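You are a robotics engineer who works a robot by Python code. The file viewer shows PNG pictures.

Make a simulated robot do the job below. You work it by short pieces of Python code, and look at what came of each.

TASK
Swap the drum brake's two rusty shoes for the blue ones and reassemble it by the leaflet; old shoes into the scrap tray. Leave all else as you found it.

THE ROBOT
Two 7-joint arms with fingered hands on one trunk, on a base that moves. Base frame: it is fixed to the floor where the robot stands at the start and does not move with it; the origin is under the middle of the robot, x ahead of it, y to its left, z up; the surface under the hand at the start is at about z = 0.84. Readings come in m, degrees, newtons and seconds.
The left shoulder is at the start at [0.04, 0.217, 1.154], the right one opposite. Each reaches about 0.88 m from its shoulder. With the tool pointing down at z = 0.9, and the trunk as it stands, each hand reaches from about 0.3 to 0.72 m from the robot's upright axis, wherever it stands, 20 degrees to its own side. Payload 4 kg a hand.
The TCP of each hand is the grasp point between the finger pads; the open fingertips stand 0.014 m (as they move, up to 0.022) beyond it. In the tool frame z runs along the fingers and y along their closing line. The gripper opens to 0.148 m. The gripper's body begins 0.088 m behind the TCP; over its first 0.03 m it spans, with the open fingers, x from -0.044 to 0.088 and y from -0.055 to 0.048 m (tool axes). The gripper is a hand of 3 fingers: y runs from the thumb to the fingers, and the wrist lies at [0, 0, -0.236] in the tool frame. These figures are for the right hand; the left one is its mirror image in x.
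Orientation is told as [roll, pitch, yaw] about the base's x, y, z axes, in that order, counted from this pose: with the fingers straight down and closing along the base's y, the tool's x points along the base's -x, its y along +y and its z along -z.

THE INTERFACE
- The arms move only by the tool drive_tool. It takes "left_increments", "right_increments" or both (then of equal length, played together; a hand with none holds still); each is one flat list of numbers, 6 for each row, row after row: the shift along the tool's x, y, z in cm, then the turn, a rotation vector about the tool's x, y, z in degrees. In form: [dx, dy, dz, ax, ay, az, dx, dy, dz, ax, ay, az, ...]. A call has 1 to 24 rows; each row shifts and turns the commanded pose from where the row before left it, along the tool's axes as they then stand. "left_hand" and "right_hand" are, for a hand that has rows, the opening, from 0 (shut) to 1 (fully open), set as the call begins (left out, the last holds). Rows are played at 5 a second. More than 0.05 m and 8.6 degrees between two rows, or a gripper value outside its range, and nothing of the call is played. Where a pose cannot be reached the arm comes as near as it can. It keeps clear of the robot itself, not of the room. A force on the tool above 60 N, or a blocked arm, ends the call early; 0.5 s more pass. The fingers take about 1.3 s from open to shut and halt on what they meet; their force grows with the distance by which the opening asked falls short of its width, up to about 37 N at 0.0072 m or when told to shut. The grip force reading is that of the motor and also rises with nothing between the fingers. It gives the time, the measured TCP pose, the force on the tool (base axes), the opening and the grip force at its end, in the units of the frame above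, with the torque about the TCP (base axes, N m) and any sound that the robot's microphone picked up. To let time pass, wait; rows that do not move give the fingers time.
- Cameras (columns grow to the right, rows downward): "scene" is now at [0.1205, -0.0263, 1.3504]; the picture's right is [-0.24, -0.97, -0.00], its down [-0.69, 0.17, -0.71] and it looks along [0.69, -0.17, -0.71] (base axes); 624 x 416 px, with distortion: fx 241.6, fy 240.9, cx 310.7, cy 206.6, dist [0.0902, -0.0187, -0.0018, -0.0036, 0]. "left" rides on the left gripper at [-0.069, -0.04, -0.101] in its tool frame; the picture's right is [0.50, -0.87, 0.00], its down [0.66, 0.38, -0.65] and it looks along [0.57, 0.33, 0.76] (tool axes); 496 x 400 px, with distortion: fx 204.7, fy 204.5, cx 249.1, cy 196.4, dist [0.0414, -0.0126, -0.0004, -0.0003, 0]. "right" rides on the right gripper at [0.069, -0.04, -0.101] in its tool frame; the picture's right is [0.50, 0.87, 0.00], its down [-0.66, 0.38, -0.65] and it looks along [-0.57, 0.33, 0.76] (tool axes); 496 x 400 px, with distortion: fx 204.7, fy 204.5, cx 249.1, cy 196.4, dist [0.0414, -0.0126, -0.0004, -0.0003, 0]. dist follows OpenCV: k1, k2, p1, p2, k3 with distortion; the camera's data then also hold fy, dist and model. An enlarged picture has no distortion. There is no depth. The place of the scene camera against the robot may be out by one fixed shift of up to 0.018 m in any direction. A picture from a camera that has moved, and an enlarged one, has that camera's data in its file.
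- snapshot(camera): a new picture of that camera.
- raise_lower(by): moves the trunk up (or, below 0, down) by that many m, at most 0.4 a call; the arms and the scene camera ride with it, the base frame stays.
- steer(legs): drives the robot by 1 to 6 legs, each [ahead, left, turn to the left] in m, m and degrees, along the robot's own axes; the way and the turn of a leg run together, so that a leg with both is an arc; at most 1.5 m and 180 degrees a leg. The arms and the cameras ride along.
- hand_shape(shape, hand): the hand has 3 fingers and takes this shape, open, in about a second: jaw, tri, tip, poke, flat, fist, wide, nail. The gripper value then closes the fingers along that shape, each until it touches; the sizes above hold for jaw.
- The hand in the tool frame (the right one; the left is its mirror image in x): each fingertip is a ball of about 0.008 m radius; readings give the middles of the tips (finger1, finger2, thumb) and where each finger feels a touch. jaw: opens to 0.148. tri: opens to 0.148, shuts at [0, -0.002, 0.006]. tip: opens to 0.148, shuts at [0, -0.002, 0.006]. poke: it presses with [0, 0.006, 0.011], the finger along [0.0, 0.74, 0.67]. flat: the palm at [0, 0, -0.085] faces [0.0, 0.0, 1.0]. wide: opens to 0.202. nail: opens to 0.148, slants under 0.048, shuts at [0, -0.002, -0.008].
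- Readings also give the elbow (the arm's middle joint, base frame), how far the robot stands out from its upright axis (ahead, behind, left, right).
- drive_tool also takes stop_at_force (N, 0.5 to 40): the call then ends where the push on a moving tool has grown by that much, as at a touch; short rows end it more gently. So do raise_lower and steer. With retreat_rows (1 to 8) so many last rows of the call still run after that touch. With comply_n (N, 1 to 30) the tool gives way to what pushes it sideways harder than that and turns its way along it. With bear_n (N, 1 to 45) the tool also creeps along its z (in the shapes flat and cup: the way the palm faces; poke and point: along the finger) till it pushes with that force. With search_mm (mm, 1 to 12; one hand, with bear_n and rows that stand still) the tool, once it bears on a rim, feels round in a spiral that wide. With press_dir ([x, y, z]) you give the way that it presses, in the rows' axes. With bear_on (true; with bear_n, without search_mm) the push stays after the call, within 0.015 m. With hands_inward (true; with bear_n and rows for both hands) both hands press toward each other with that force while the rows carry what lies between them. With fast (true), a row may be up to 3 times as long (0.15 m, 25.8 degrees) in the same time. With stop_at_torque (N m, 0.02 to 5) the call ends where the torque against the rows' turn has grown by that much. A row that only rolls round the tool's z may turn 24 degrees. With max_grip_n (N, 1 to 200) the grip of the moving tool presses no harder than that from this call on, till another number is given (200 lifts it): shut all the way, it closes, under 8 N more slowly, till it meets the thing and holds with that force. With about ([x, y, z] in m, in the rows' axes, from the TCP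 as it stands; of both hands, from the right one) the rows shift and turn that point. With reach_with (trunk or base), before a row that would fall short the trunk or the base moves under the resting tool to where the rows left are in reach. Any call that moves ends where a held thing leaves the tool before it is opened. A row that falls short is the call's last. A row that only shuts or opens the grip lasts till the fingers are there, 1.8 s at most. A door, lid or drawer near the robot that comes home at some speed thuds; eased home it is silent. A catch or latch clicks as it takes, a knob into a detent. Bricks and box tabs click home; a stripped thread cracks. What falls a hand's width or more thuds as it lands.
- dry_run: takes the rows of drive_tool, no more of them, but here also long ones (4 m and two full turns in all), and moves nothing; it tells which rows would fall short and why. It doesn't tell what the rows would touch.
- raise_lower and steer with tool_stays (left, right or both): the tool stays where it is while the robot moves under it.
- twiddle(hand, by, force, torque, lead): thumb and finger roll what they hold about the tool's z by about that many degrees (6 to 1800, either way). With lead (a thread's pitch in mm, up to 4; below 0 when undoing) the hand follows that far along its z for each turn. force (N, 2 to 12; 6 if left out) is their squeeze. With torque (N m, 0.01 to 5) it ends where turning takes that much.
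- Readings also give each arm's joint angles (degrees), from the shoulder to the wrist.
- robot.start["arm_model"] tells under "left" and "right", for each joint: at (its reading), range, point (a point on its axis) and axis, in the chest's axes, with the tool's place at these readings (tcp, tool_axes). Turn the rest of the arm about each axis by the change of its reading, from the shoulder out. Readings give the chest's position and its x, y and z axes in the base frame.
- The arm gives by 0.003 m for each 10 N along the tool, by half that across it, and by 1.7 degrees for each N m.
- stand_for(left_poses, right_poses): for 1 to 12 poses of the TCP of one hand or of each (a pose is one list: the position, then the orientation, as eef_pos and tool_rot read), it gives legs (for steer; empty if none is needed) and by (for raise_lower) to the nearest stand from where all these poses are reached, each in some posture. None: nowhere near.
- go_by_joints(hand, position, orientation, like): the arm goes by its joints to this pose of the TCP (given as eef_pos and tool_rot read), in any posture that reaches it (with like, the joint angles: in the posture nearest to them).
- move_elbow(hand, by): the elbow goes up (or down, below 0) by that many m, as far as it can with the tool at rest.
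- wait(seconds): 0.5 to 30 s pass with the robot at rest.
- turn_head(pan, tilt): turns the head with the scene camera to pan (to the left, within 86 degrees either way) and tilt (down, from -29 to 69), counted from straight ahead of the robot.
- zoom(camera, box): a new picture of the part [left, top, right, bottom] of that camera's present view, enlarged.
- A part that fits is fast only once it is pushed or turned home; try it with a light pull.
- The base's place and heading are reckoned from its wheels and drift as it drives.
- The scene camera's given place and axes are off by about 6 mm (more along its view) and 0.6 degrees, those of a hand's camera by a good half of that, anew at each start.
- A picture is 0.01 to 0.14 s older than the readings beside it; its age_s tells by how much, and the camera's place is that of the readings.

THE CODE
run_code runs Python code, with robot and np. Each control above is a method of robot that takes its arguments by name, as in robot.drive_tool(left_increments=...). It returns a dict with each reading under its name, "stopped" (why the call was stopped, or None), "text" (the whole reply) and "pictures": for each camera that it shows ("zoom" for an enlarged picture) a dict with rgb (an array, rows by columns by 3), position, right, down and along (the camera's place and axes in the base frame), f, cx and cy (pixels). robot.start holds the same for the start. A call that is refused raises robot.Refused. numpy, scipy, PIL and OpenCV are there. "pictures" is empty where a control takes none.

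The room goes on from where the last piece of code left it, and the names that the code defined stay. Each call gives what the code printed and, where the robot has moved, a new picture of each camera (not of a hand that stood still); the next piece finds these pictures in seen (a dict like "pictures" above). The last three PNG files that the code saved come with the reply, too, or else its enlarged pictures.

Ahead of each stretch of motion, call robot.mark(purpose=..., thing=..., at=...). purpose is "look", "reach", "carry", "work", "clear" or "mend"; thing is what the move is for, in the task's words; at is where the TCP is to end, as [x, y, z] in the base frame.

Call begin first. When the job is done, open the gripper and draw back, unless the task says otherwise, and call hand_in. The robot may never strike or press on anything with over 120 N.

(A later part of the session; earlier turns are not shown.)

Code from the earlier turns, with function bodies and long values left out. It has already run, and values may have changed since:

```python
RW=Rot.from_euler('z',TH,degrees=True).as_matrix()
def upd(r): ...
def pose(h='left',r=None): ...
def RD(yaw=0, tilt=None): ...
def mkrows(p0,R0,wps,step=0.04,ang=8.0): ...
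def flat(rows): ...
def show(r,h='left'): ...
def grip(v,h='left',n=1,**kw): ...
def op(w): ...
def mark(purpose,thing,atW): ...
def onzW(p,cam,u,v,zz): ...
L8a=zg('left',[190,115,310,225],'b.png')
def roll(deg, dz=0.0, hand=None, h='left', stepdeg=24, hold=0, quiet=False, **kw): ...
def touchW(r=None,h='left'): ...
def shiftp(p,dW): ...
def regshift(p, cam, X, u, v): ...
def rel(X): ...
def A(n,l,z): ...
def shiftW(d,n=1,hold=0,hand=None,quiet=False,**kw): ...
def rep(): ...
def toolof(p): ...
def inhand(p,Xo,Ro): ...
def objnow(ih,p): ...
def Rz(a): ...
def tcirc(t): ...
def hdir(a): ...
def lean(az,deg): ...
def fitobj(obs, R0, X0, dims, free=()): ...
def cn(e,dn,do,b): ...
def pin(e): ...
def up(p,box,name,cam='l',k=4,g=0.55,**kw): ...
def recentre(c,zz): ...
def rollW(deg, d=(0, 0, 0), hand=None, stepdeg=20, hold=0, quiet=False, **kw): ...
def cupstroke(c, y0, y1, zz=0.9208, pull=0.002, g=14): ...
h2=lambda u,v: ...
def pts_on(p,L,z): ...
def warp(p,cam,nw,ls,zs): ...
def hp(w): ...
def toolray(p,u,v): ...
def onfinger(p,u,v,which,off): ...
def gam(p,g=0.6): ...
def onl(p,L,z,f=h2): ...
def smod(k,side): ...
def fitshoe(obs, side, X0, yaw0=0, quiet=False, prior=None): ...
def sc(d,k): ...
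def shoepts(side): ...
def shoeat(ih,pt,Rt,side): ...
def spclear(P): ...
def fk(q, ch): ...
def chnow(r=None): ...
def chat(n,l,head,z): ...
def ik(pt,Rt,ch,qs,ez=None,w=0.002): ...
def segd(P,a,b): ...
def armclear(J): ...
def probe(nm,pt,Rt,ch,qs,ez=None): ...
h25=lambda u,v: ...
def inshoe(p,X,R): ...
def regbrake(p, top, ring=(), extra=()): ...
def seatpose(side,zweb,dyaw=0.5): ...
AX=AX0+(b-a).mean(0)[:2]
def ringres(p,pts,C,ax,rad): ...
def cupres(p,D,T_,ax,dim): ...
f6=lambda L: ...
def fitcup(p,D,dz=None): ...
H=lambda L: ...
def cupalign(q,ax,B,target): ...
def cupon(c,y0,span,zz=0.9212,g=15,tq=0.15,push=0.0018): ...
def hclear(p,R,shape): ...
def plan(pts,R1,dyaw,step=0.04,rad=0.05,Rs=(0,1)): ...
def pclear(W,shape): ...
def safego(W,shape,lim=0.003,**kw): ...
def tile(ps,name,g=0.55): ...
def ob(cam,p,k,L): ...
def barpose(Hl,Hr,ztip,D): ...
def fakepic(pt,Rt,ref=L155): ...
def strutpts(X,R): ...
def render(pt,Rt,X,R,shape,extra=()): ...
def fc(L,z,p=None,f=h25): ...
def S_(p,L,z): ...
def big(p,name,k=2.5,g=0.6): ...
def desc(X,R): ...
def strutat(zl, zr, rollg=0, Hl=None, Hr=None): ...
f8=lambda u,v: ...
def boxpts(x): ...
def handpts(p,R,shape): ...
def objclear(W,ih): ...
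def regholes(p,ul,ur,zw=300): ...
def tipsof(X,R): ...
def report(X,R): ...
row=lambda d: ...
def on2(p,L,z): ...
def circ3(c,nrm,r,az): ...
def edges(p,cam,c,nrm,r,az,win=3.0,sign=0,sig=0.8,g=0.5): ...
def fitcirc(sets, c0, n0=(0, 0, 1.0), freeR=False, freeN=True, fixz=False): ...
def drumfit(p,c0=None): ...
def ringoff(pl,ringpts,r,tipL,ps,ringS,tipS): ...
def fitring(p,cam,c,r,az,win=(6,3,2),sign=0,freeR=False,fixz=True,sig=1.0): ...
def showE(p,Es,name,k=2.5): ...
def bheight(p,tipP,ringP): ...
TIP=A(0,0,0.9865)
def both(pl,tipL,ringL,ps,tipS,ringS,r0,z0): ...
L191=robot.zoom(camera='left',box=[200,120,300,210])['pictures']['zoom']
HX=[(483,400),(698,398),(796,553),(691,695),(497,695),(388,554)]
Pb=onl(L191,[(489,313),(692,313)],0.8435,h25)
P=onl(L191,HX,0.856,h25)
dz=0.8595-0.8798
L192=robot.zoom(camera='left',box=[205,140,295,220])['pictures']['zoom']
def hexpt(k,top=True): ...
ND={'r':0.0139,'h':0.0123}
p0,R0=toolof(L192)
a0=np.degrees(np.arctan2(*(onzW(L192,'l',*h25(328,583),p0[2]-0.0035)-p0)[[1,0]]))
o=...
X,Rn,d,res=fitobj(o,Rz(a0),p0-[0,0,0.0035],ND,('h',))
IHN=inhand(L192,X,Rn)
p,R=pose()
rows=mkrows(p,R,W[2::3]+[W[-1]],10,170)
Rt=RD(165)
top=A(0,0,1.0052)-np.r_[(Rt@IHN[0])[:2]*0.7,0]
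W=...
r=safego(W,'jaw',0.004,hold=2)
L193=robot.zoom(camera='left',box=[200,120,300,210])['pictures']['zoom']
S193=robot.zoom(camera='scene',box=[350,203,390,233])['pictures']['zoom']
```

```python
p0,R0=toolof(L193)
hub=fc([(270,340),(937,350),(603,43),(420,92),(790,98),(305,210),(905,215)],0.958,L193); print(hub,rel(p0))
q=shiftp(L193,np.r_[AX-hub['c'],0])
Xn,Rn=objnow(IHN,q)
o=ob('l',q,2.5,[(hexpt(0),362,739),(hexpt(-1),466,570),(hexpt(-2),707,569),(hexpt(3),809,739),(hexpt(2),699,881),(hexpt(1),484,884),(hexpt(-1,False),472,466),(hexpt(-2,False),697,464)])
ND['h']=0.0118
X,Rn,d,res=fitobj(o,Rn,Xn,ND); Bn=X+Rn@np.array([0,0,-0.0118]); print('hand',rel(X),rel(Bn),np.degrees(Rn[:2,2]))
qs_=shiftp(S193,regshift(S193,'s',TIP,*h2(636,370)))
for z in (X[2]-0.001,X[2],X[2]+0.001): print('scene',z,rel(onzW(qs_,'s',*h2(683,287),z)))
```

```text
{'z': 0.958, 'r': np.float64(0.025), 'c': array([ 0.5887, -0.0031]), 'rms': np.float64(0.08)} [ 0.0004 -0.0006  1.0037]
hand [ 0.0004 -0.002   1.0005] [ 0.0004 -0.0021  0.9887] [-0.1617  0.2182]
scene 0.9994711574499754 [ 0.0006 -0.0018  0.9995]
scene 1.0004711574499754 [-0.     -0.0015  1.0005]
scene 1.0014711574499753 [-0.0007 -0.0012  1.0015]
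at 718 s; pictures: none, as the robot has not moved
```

```python
mark('work','hex nut',A(0,0,0.988))
p,R=pose()
r=upd(robot.drive_tool(left_increments=flat([row([-0.0002,0.0018,-0.0003]),[0]*6]+[row([0,0,-0.002])]*7+[[0]*6]),stop_at_force=4)); show(r); rep()
L194=robot.zoom(camera='left',box=[200,120,300,210])['pictures']['zoom']; big(L194,'a.png',2.5,0.5)
S194=robot.zoom(camera='scene',box=[350,203,390,233])['pictures']['zoom']; big(S194,'b.png',2,0.5)
```

```text
left t 719.9 W [ 0.5876 -0.0032  0.9939] rpy [ -0.3   0.  164.8] F [ 2.6 -0.2  1.5] M [0.01 0.   0.01] w 0.0194 g 13.6 stop stopped in row 9 (left hand): the force on the tool changed by as much as was asked; the commanded pose now lies on the row's line, as far along as the tool got
    {'left_touch': [[-0.0104, 0.0065, 0.0054], [0.0116, 0.0059, 0.0064], [0.0004, -0.0121, 0.0061]], "left joints allow a turn about the tool's z of": [350.0, -40.0], 'stops so far': '1, the hardest at 61 N', 'stopped in row 9 (left hand)': "the force on the tool changed by as much as was asked; the commanded pose now lies on the row's line, as far along as the tool got"}
tips [[-0.017, -0.0026, 0.9888], [0.0125, -0.0103, 0.9877], [0.0045, 0.0167, 0.9876]] touch [[-0.0123, -0.0027, 0.9885], [0.009, -0.0079, 0.9875], [0.003, 0.0124, 0.9879]]
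at 720 s; pictures: scene, left, a.png, b.png
```

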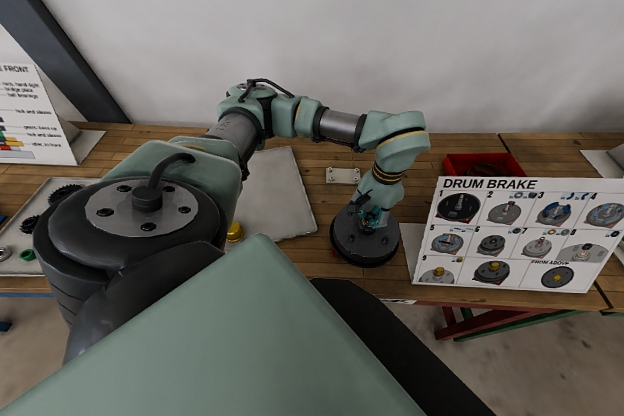

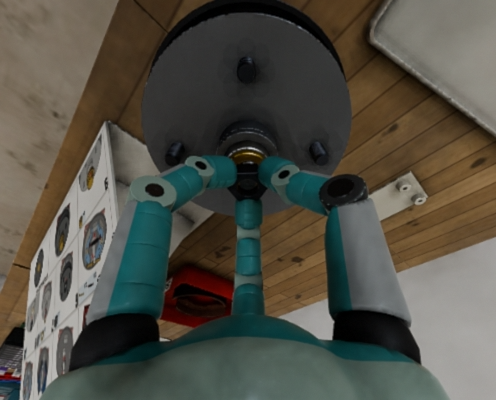

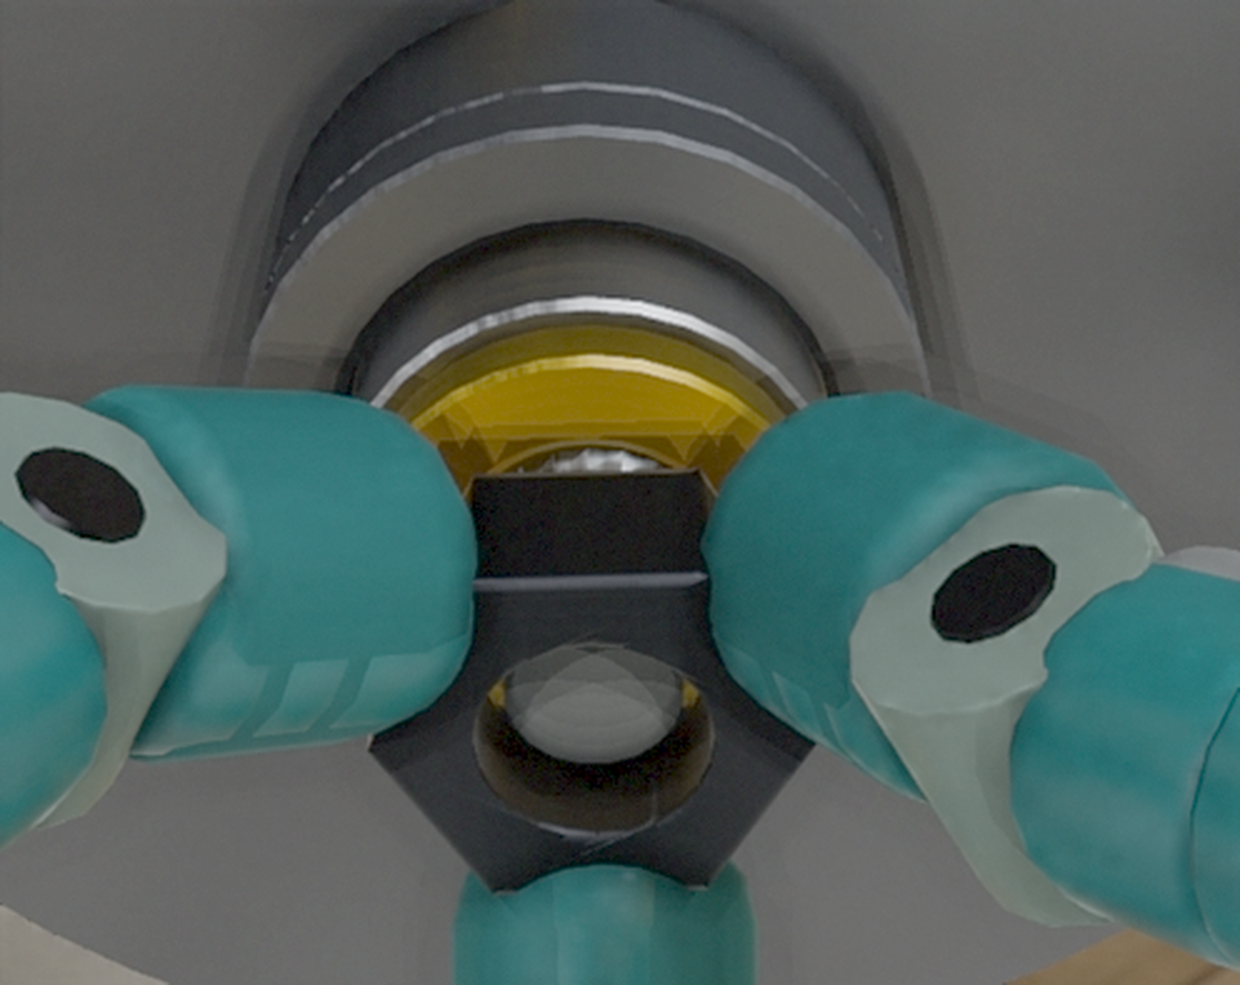

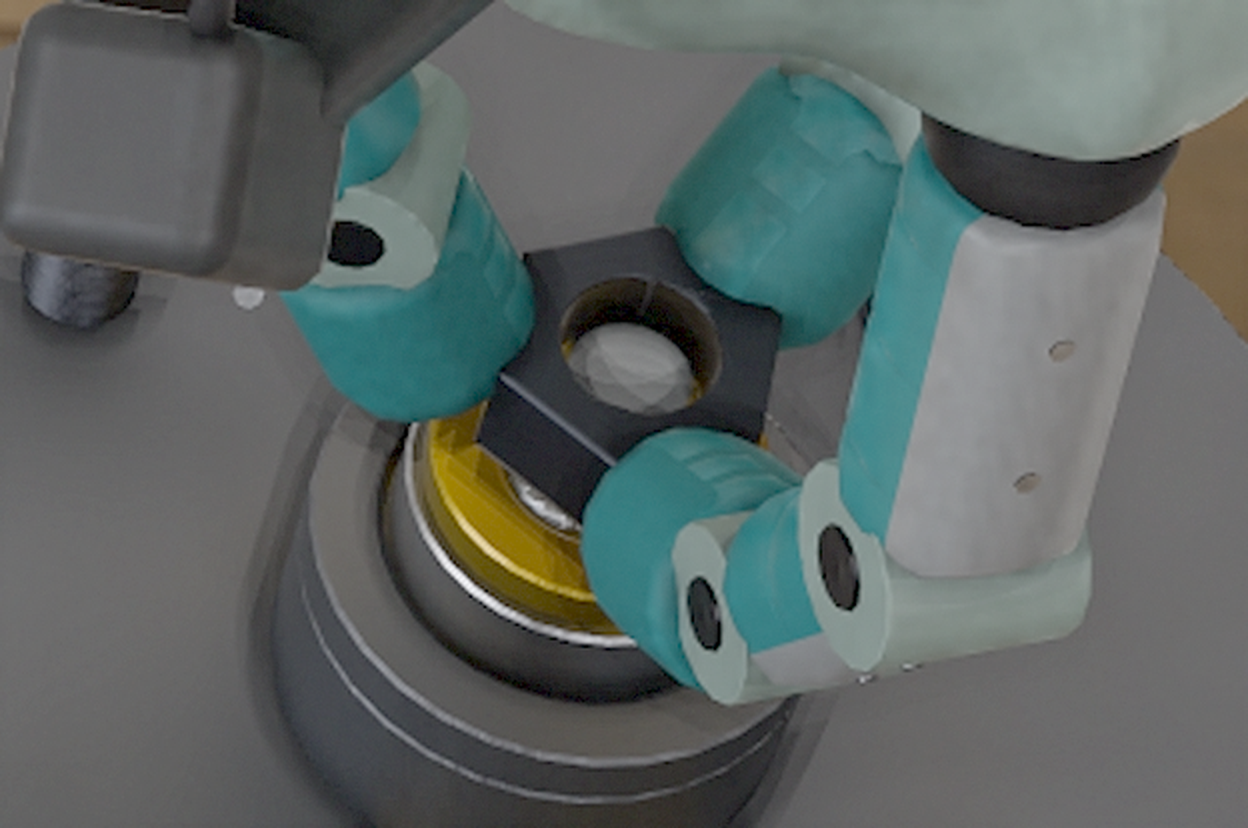

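```python
r=roll(300,bear_n=3,stop_at_torque=0.25); rep()
L195=robot.zoom(camera='left',box=[200,120,300,210])['pictures']['zoom']; big(L195,'a.png',2.5,0.5)
S195=robot.zoom(camera='scene',box=[350,203,390,233])['pictures']['zoom']; big(S195,'b.png',2,0.5)
```

```text
left t 723.7 W [ 0.5879 -0.0025  0.9929] rpy [   0.3    0.  -135.2] F [2.  0.5 2.4] M [-0.01 -0.06  0.04] w 0.0182 g 15.1 stop None
    {'left_touch': [[-0.01, 0.0056, 0.0049], [0.0114, 0.0074, 0.006], [-0.0001, -0.011, 0.0054]], "left joints allow a turn about the tool's z of": [50.0, -340.0], 'stops so far': '1, the hardest at 61 N'}
tips [[-0.005, -0.0157, 0.9887], [0.0162, 0.0054, 0.9873], [-0.0119, 0.0129, 0.9869]] touch [[-0.0034, -0.0095, 0.988], [0.0131, 0.0043, 0.9869], [-0.0081, 0.0092, 0.9874]]
at 724 s; pictures: scene, left, a.png, b.png
```

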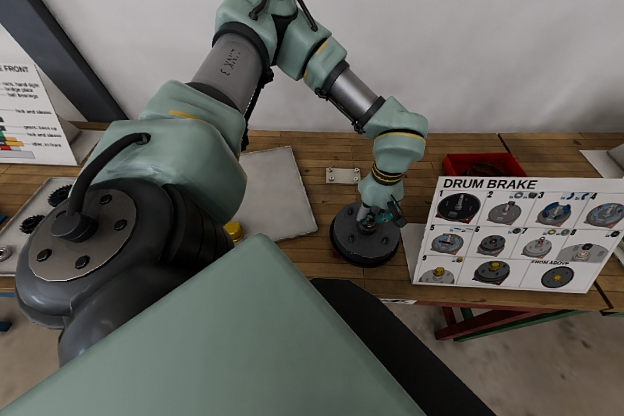

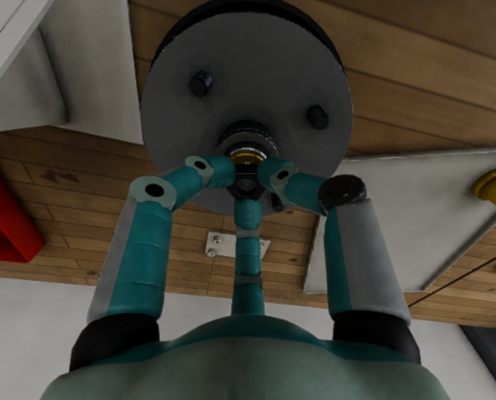

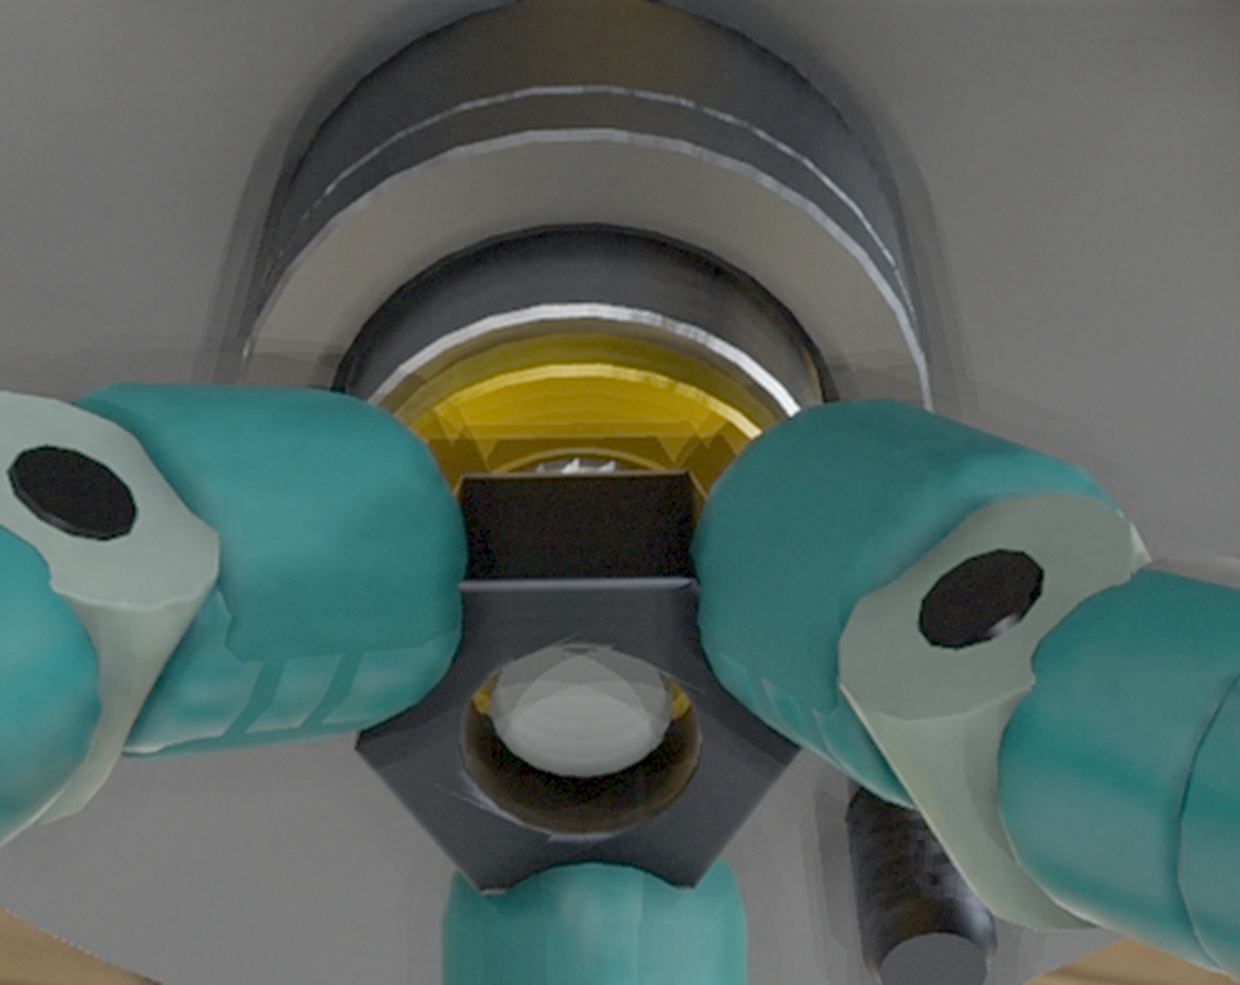

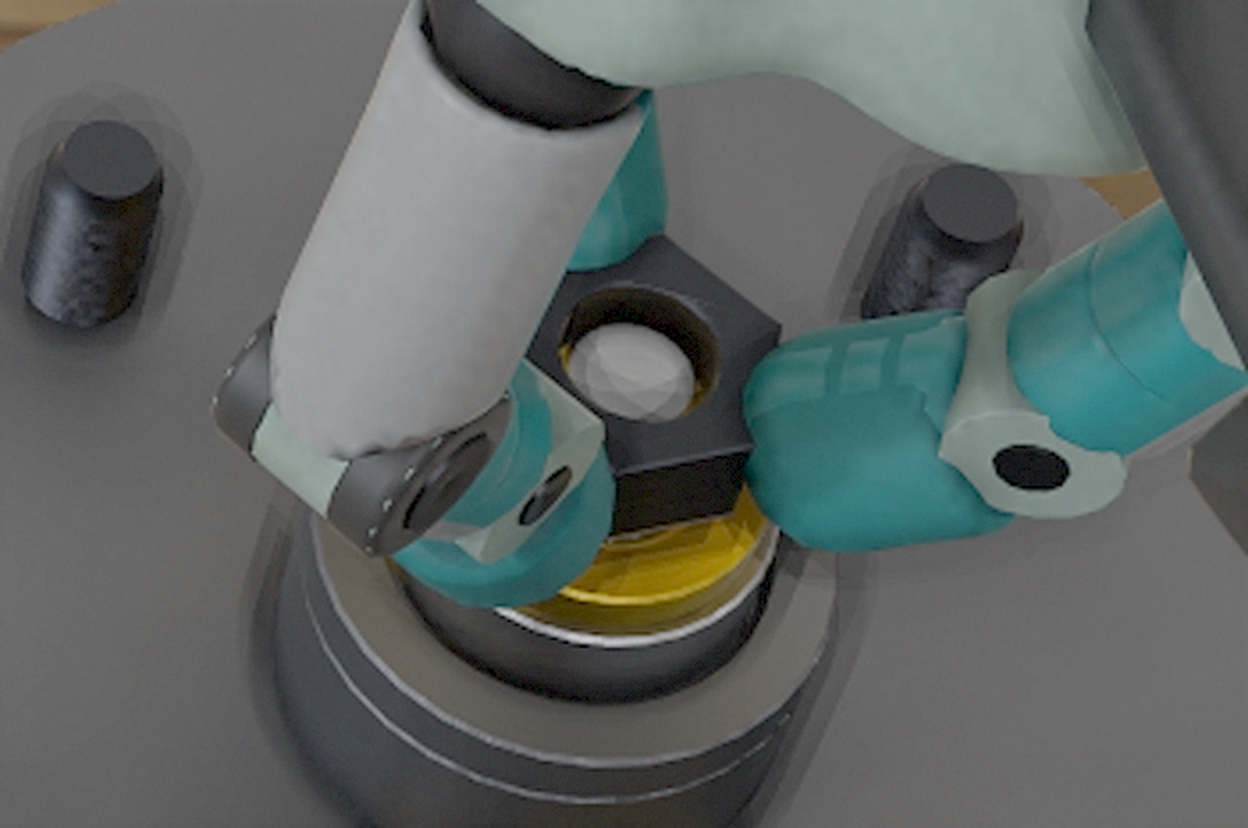

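```python
def back(deg,dz,dxy=(0,0)):
    p,R=pose(); n=int(np.ceil(deg/24))
    rows=[list(R.T@np.array([dxy[0]/2,dxy[1]/2,0.0004])*100)+[0,0,0],list(R.T@np.array([dxy[0]/2,dxy[1]/2,0.0001])*100)+[0,0,0]]+[[0,0,100*(dz+0.0005)/n,0,0,-deg/n]]*n
    r=upd(robot.drive_tool(left_increments=flat(rows),left_hand=op(0.034))); show(r); return r
def stroke(deg,tq,g=15,sd=24):
    r=upd(robot.drive_tool(left_increments=[0]*6,left_hand=0.0,max_grip_n=g)); F=RW.T@r['left_ft_force']; print('  grip',r['left_width'],r['left_gripper_force'],F.round(1),r['t'])
    r=roll(deg,dz=0.0015*deg/360,stepdeg=sd,stop_at_torque=tq); return r
r=back(300,0.003,(0.0003,0))
r=stroke(300,0.2); rep()
L196=robot.zoom(camera='left',box=[200,125,300,215])['pictures']['zoom']; big(L196,'a.png',2.5,0.5)
```

```text
left t 728.0 W [ 0.5873 -0.0037  0.9891] rpy [ -0.3  -0.1 165.1] F [-1.6  0.4 -0.7] M [-0.03  0.02  0.  ] w 0.0342 g 0.1 stop None
    {"left joints allow a turn about the tool's z of": [350.0, -40.0], 'stops so far': '1, the hardest at 61 N'}
  grip 0.0183 10.3 [ 0.6  1.6 -0.1] 729.2
left t 732.4 W [ 0.5883 -0.0032  0.9869] rpy [   0.1    0.2 -135. ] F [ 2.7 -1.5  0.7] M [-0.01 -0.05  0.02] w 0.0197 g 14.9 stop None
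    {'left_touch': [[-0.0082, 0.0061, 0.005], [0.0118, 0.0071, 0.0062], [-0.0008, -0.0121, 0.0045]], "left joints allow a turn about the tool's z of": [50.0, -340.0], 'stops so far': '1, the hardest at 61 N'}
tips [[-0.0034, -0.0158, 0.9819], [0.0183, 0.0055, 0.9803], [-0.0112, 0.0126, 0.9823]] touch [[-0.0013, -0.0093, 0.9819], [0.0135, 0.0042, 0.9808], [-0.009, 0.0088, 0.9824]]
at 732 s; pictures: scene, left, a.png
```

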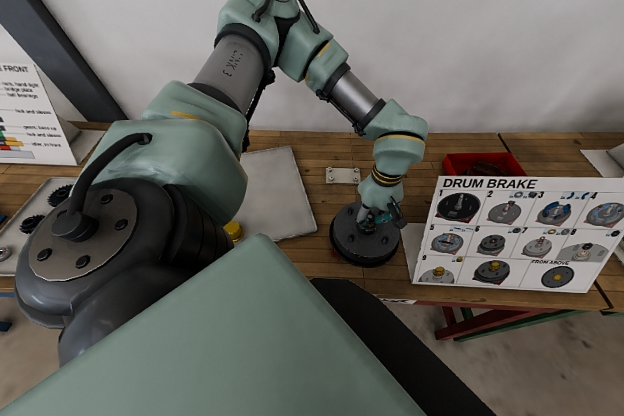

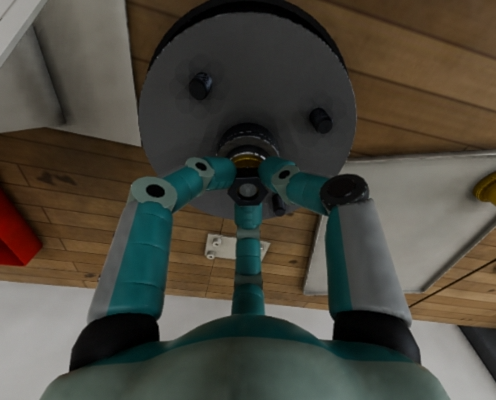

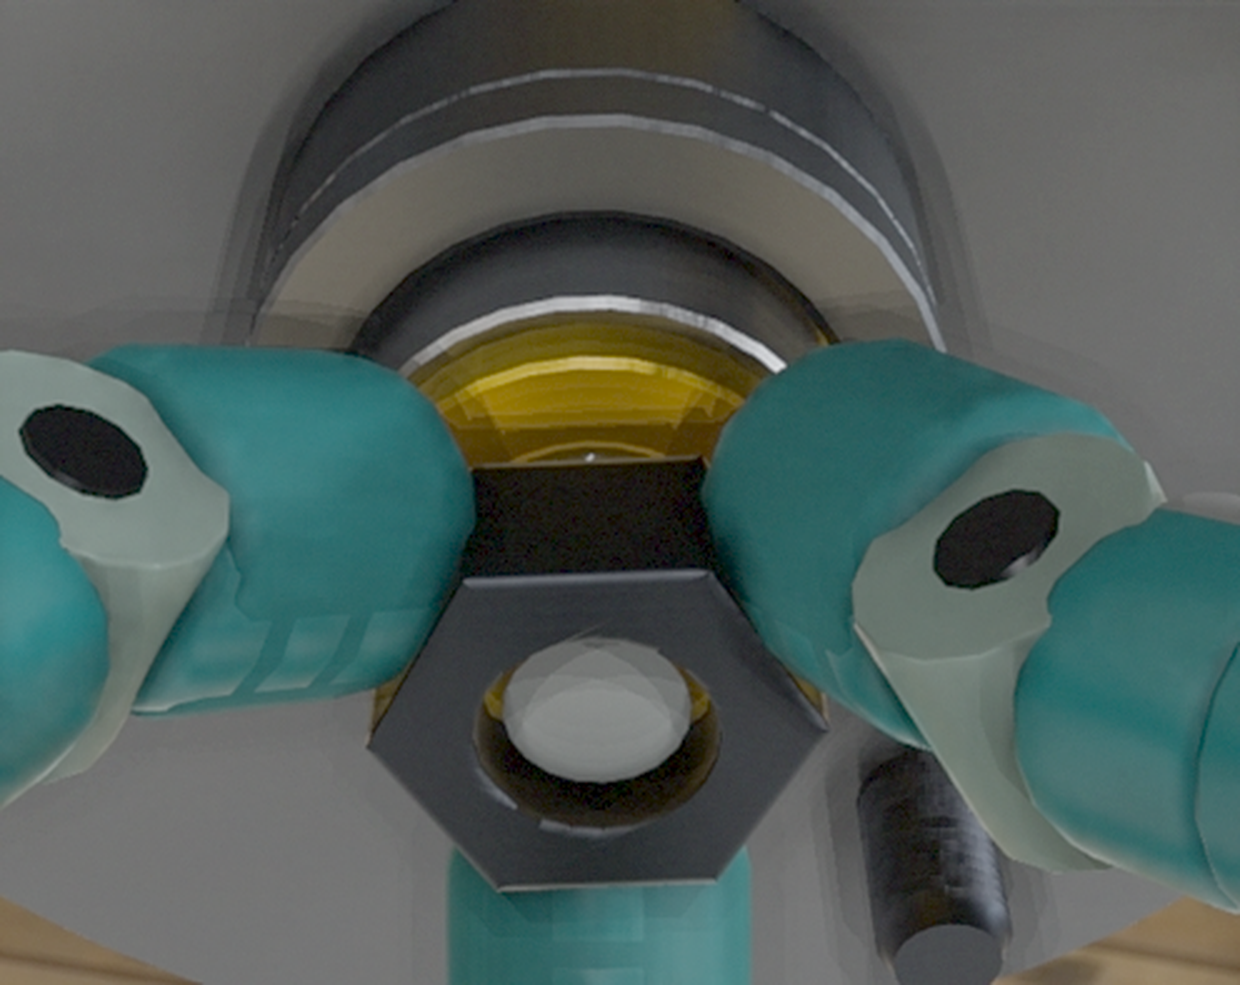

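```python
for k in range(2):
    r=back(300,-0.00125,(0.0002,-0.0001) if k==0 else (0,0))
    r=stroke(300,0.2); rep()
    if r['stopped']: break
L197=robot.zoom(camera='left',box=[200,125,300,215])['pictures']['zoom']; big(L197,'a.png',2.5,0.5)
S197=robot.zoom(camera='scene',box=[350,203,390,233])['pictures']['zoom']; big(S197,'b.png',2,0.5)
```

```text
left t 736.8 W [ 0.5862 -0.0042  0.9893] rpy [  0.    0.1 165.2] F [-0.4  0.6  0.1] M [-0.01 -0.02  0.01] w 0.0344 g 0.0 stop None
    {"left joints allow a turn about the tool's z of": [350.0, -40.0], 'stops so far': '1, the hardest at 61 N'}
  grip 0.0207 10.5 [-0.7 -0.8 -0.9] 738.6
left t 741.9 W [ 0.5878 -0.0037  0.9882] rpy [   0.2    0.1 -135.1] F [ 1.7 -3.  -0.4] M [-0.01 -0.03  0.05] w 0.0203 g 14.9 stop None
    {'left_touch': [[-0.0097, 0.0058, 0.0055], [0.0107, 0.0091, 0.0046], [0.0003, -0.0112, 0.0048]], "left joints allow a turn about the tool's z of": [50.0, -340.0], 'stops so far': '1, the hardest at 61 N'}
tips [[-0.0045, -0.0154, 0.9837], [0.0184, 0.0034, 0.9832], [-0.012, 0.0117, 0.9834]] touch [[-0.0032, -0.0106, 0.9827], [0.0136, 0.0015, 0.9837], [-0.0081, 0.0085, 0.9834]]
left t 746.2 W [ 0.588  -0.002   0.9893] rpy [ -0.2  -0.2 165.1] F [-0.4 -0.1  0.4] M [0.05 0.02 0.01] w 0.0326 g 0.0 stop None
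    {"left joints allow a turn about the tool's z of": [350.0, -40.0], 'stops so far': '1, the hardest at 61 N'}
  grip 0.0174 11.3 [1.8 0.9 0.1] 748.0
left t 751.1 W [ 0.5873 -0.0032  0.9887] rpy [   0.1    0.2 -135.2] F [ 1.3  0.5 -0.2] M [0.   0.   0.04] w 0.0172 g 14.8 stop None
    {'left_touch': [[-0.0104, 0.0057, 0.0055], [0.0118, 0.0064, 0.0062], [0.0002, -0.0104, 0.006]], "left joints allow a turn about the tool's z of": [50.0, -340.0], 'stops so far': '1, the hardest at 61 N'}
tips [[-0.0043, -0.015, 0.9835], [0.0162, 0.0059, 0.9831], [-0.0117, 0.0124, 0.9833]] touch [[-0.0042, -0.0105, 0.9832], [0.0121, 0.0046, 0.9826], [-0.008, 0.0084, 0.9827]]
at 751 s; pictures: scene, a.png, b.png
```

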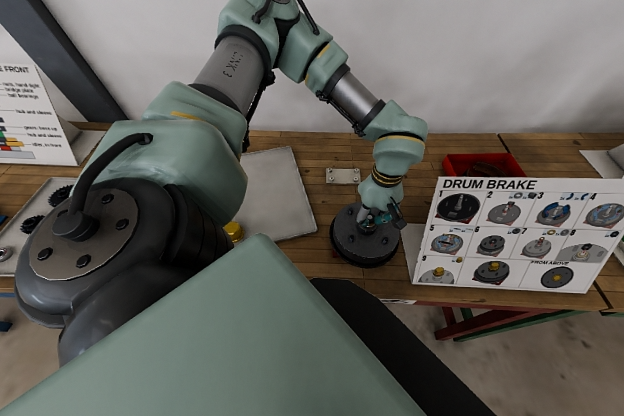

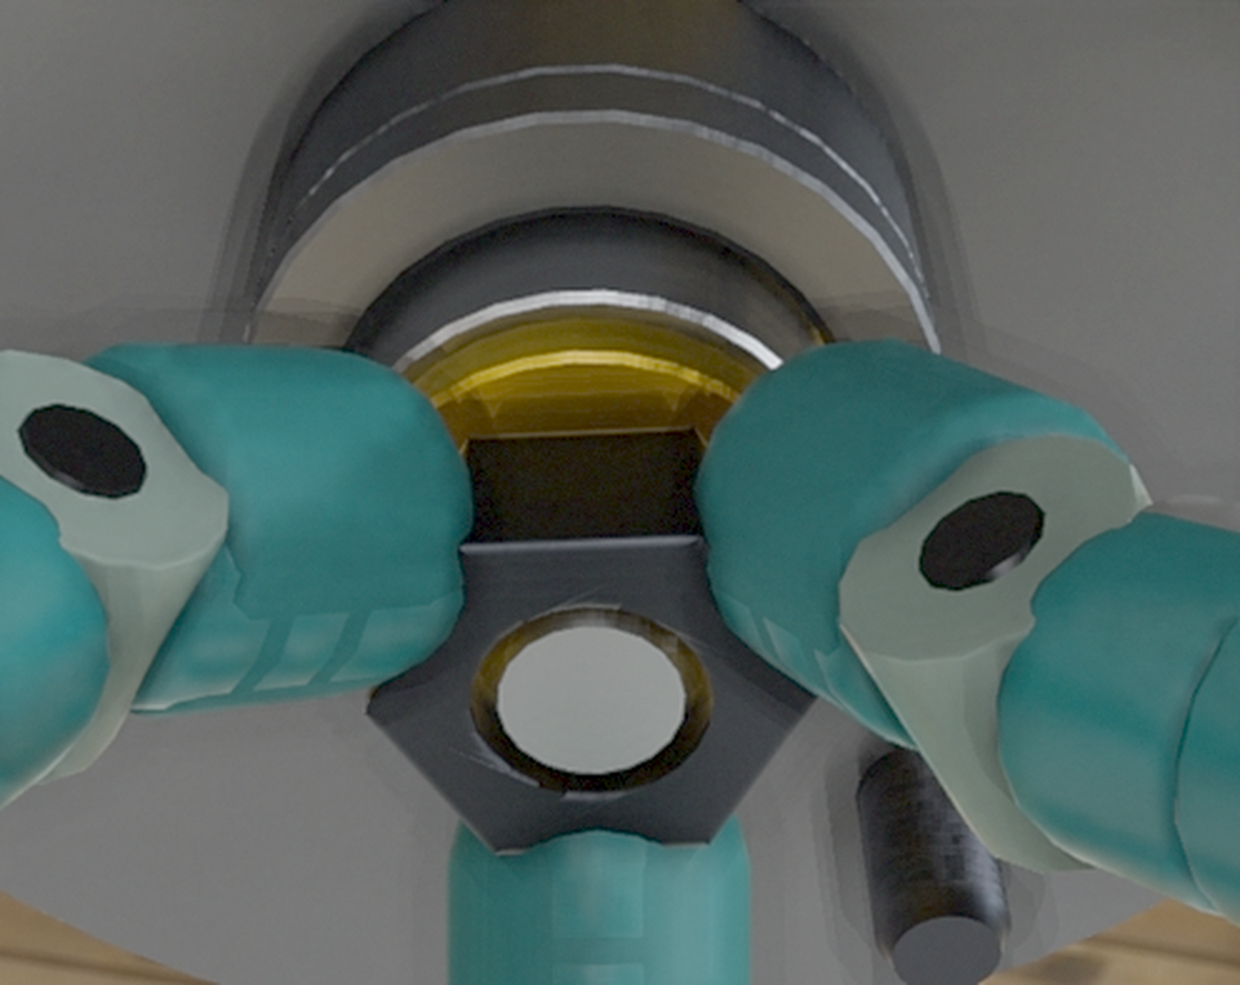

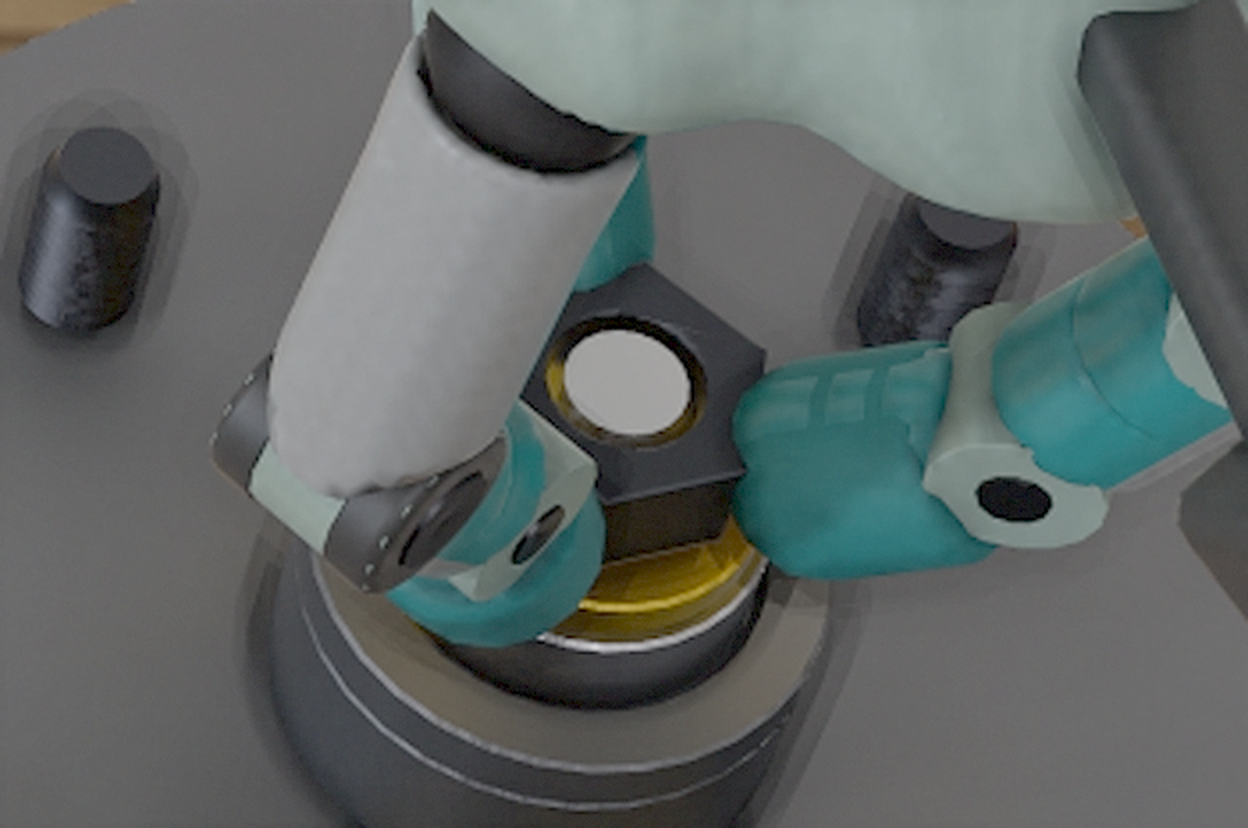

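```python
r=back(300,-0.0002)
r=stroke(300,0.2,sd=16); rep()
L198=robot.zoom(camera='left',box=[200,125,300,215])['pictures']['zoom']; big(L198,'a.png',2.5,0.5)
big(L8a,'b.png',2.5,0.5)
```

```text
left t 755.5 W [ 0.5875 -0.0029  0.9904] rpy [ -0.2  -0.1 165.3] F [ 0.3 -0.5  0.9] M [-0.03  0.01 -0.01] w 0.035 g 0.0 stop None
    {"left joints allow a turn about the tool's z of": [350.0, -40.0], 'stops so far': '1, the hardest at 61 N'}
  grip 0.021 10.6 [ 0.2 -0.   1. ] 756.7
left t 760.9 W [ 0.5888 -0.0051  0.9888] rpy [   0.1    0.2 -100.8] F [-0.8 -1.5 -0.2] M [-0.02 -0.01  0.28] w 0.0206 g 14.7 stop stopped in row 18 (left hand): the torque grew by the amount asked; the commanded pose is now the measured one
    {'left_touch': [[-0.0085, 0.0092, 0.0047], [0.0132, 0.0062, 0.0063], [0.0021, -0.0129, 0.0052]], "left joints allow a turn about the tool's z of": [90.0, -300.0], 'stops so far': '1, the hardest at 61 N', 'stopped in row 18 (left hand)': 'the torque grew by the amount asked; the commanded pose is now the measured one'}
tips [[0.0102, -0.0142, 0.9834], [0.0104, 0.0159, 0.9835], [-0.0156, 0.0017, 0.9835]] touch [[0.0081, -0.0111, 0.9841], [0.0092, 0.0108, 0.9826], [-0.0117, 0.0035, 0.9836]]
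at 761 s; pictures: scene, left, a.png, b.png
```

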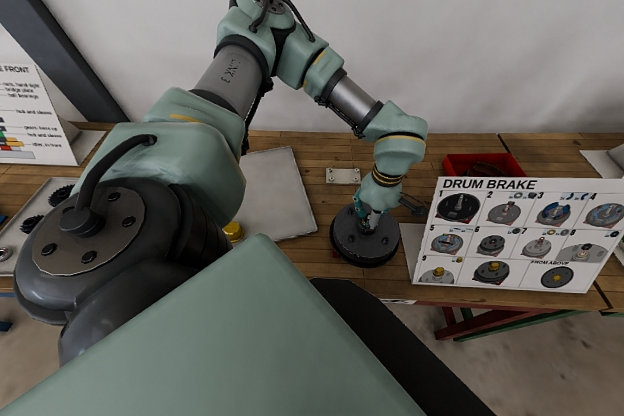

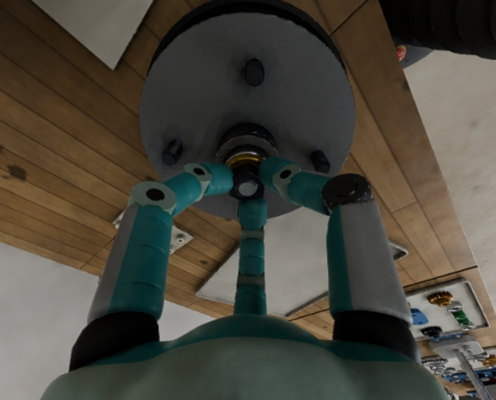

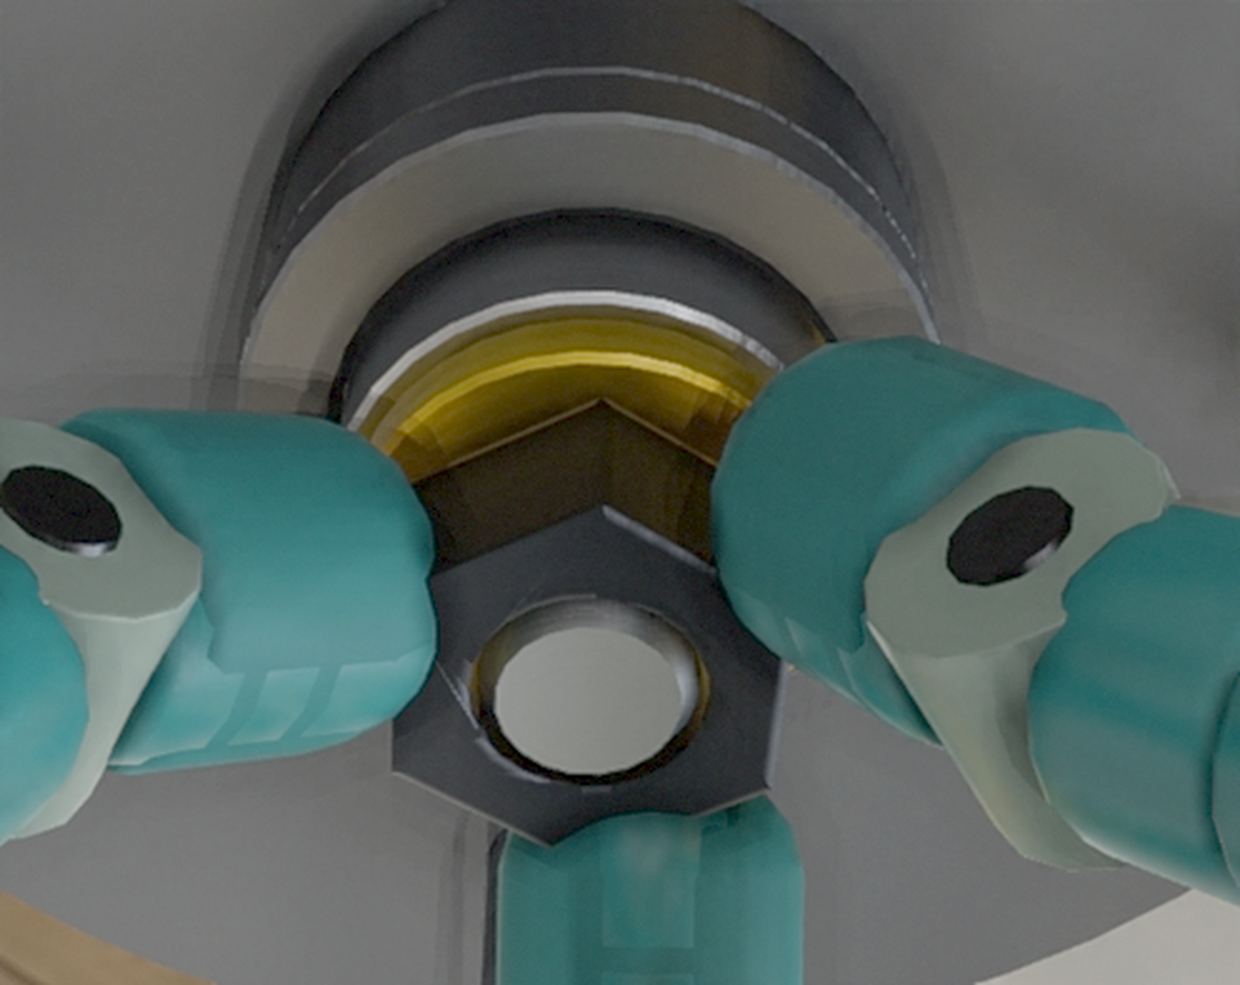

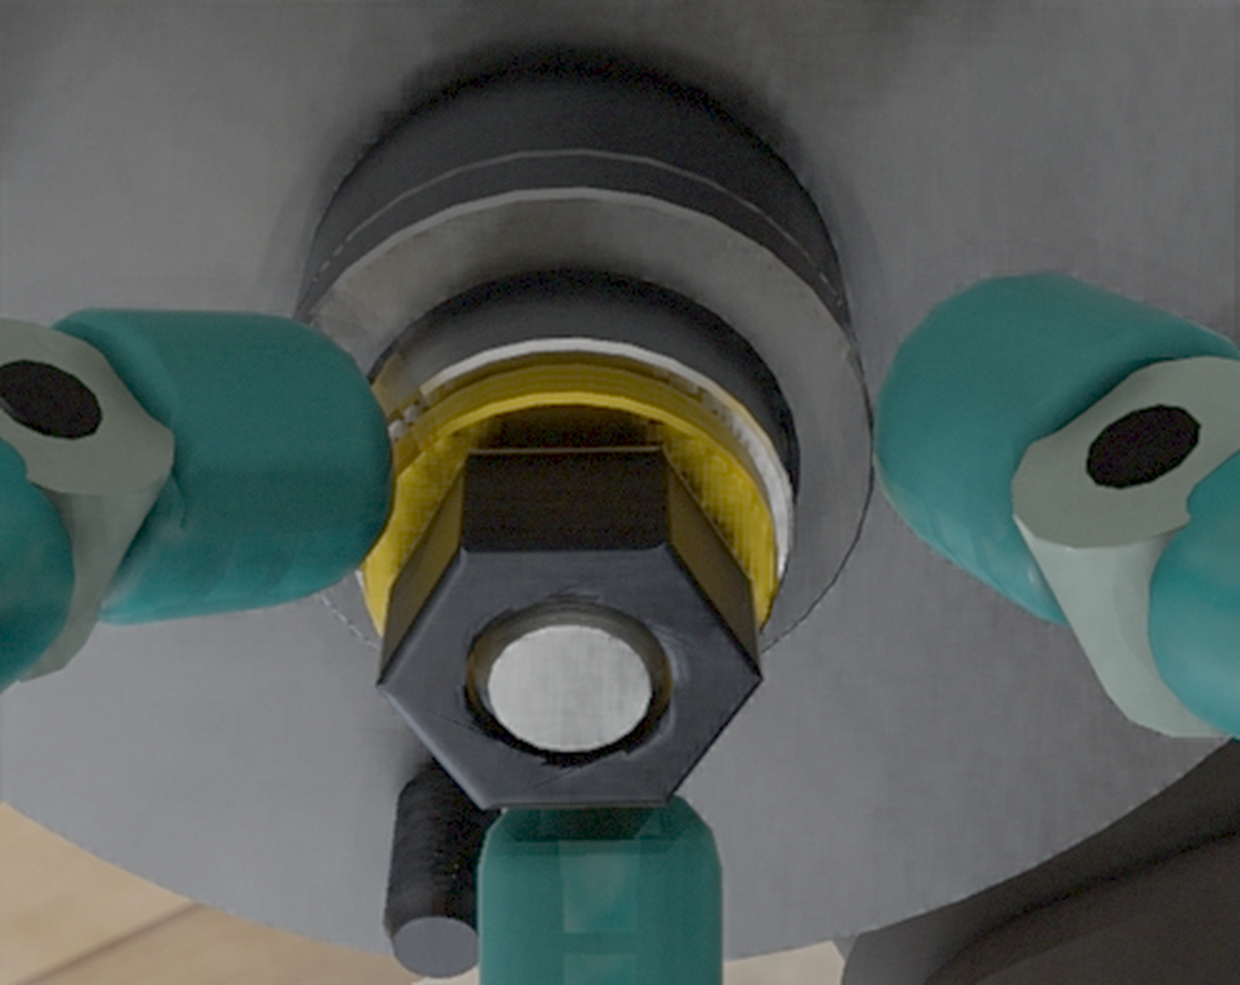

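```python
def nutaz(p,pts,z=0.9855):
    P=onl(p,pts,z,h25); c=P.mean(0) if len(P)==6 else (P[0]+P[1])/2; a=np.degrees(np.arctan2(*(P-c)[:,[1,0]].T)); return (a%60).round(1)
print('before',nutaz(L198,[(603,505),(552,846),(392,770),(769,790)]))
p,R=pose()
r=upd(robot.drive_tool(left_increments=flat([[0,0,0,0,0,-8],[0,0,0.05,0,0,-8],[0,0,0.05,0,0,-6],[0,0,0.05,0,0,-5]]),left_hand=op(0.030))); show(r)
r=grip(0.0,n=1,max_grip_n=200); rep()
L199=robot.zoom(camera='left',box=[200,125,300,215])['pictures']['zoom']; big(L199,'a.png',2.5,0.5)
r=roll(36,stepdeg=2,stop_at_torque=0.4); rep()
L200=robot.zoom(camera='left',box=[200,125,300,215])['pictures']['zoom']; big(L200,'b.png',2.5,0.5)
```

```text
before [41.8 41.8 48.9 44.5]
left t 762.3 W [ 0.588  -0.0047  0.9862] rpy [  0.1   0.1 -74.3] F [-0.4  0.2  0.1] M [0.01 0.   0.02] w 0.0301 g 0.1 stop None
    {"left joints allow a turn about the tool's z of": [110.0, -280.0], 'stops so far': '1, the hardest at 61 N'}
left t 763.4 W [ 0.5879 -0.0043  0.9856] rpy [  0.    0.1 -74.4] F [-1.2 -0.1 -0.4] M [ 0.09 -0.1  -0.01] w 0.0177 g 25.5 stop None
    {'left_mean force': [-0.24, 0.47, 0.08], 'left_touch': [[-0.0123, 0.0081, 0.0097], [0.0125, 0.0064, 0.0115], [-0.0003, -0.0111, 0.0063]], 'right_mean force': [0.04, -0.09, 0.3], "left joints allow a turn about the tool's z of": [110.0, -280.0], 'stops so far': '1, the hardest at 61 N'}
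tips [[0.0126, -0.0123, 0.9792], [0.0047, 0.0182, 0.979], [-0.0147, -0.0043, 0.9806]] touch [[0.0108, -0.0099, 0.9759], [0.0025, 0.0136, 0.9741], [-0.0109, -0.0035, 0.9793]]
left t 766.4 W [ 0.5874 -0.0055  0.9867] rpy [  0.7   0.6 -88. ] F [-2.8 -2.3  0.1] M [ 0.12 -0.19  0.35] w 0.0187 g 37.0 stop stopped in row 9 (left hand): the torque grew by the amount asked; the commanded pose is now the measured one
    {'left_touch': [[-0.0105, 0.0085, 0.0101], [0.0145, 0.0089, 0.0123], [0.0007, -0.0105, 0.0046]], "left joints allow a turn about the tool's z of": [100.0, -290.0], 'stops so far': '1, the hardest at 61 N', 'stopped in row 9 (left hand)': 'the torque grew by the amount asked; the commanded pose is now the measured one'}
tips [[0.0107, -0.0141, 0.9819], [0.0053, 0.0168, 0.9809], [-0.0157, -0.002, 0.9815]] touch [[0.0082, -0.0115, 0.9766], [0.0078, 0.0135, 0.9747], [-0.0112, -0.001, 0.982]]
at 766 s; pictures: scene, left, a.png, b.png
```

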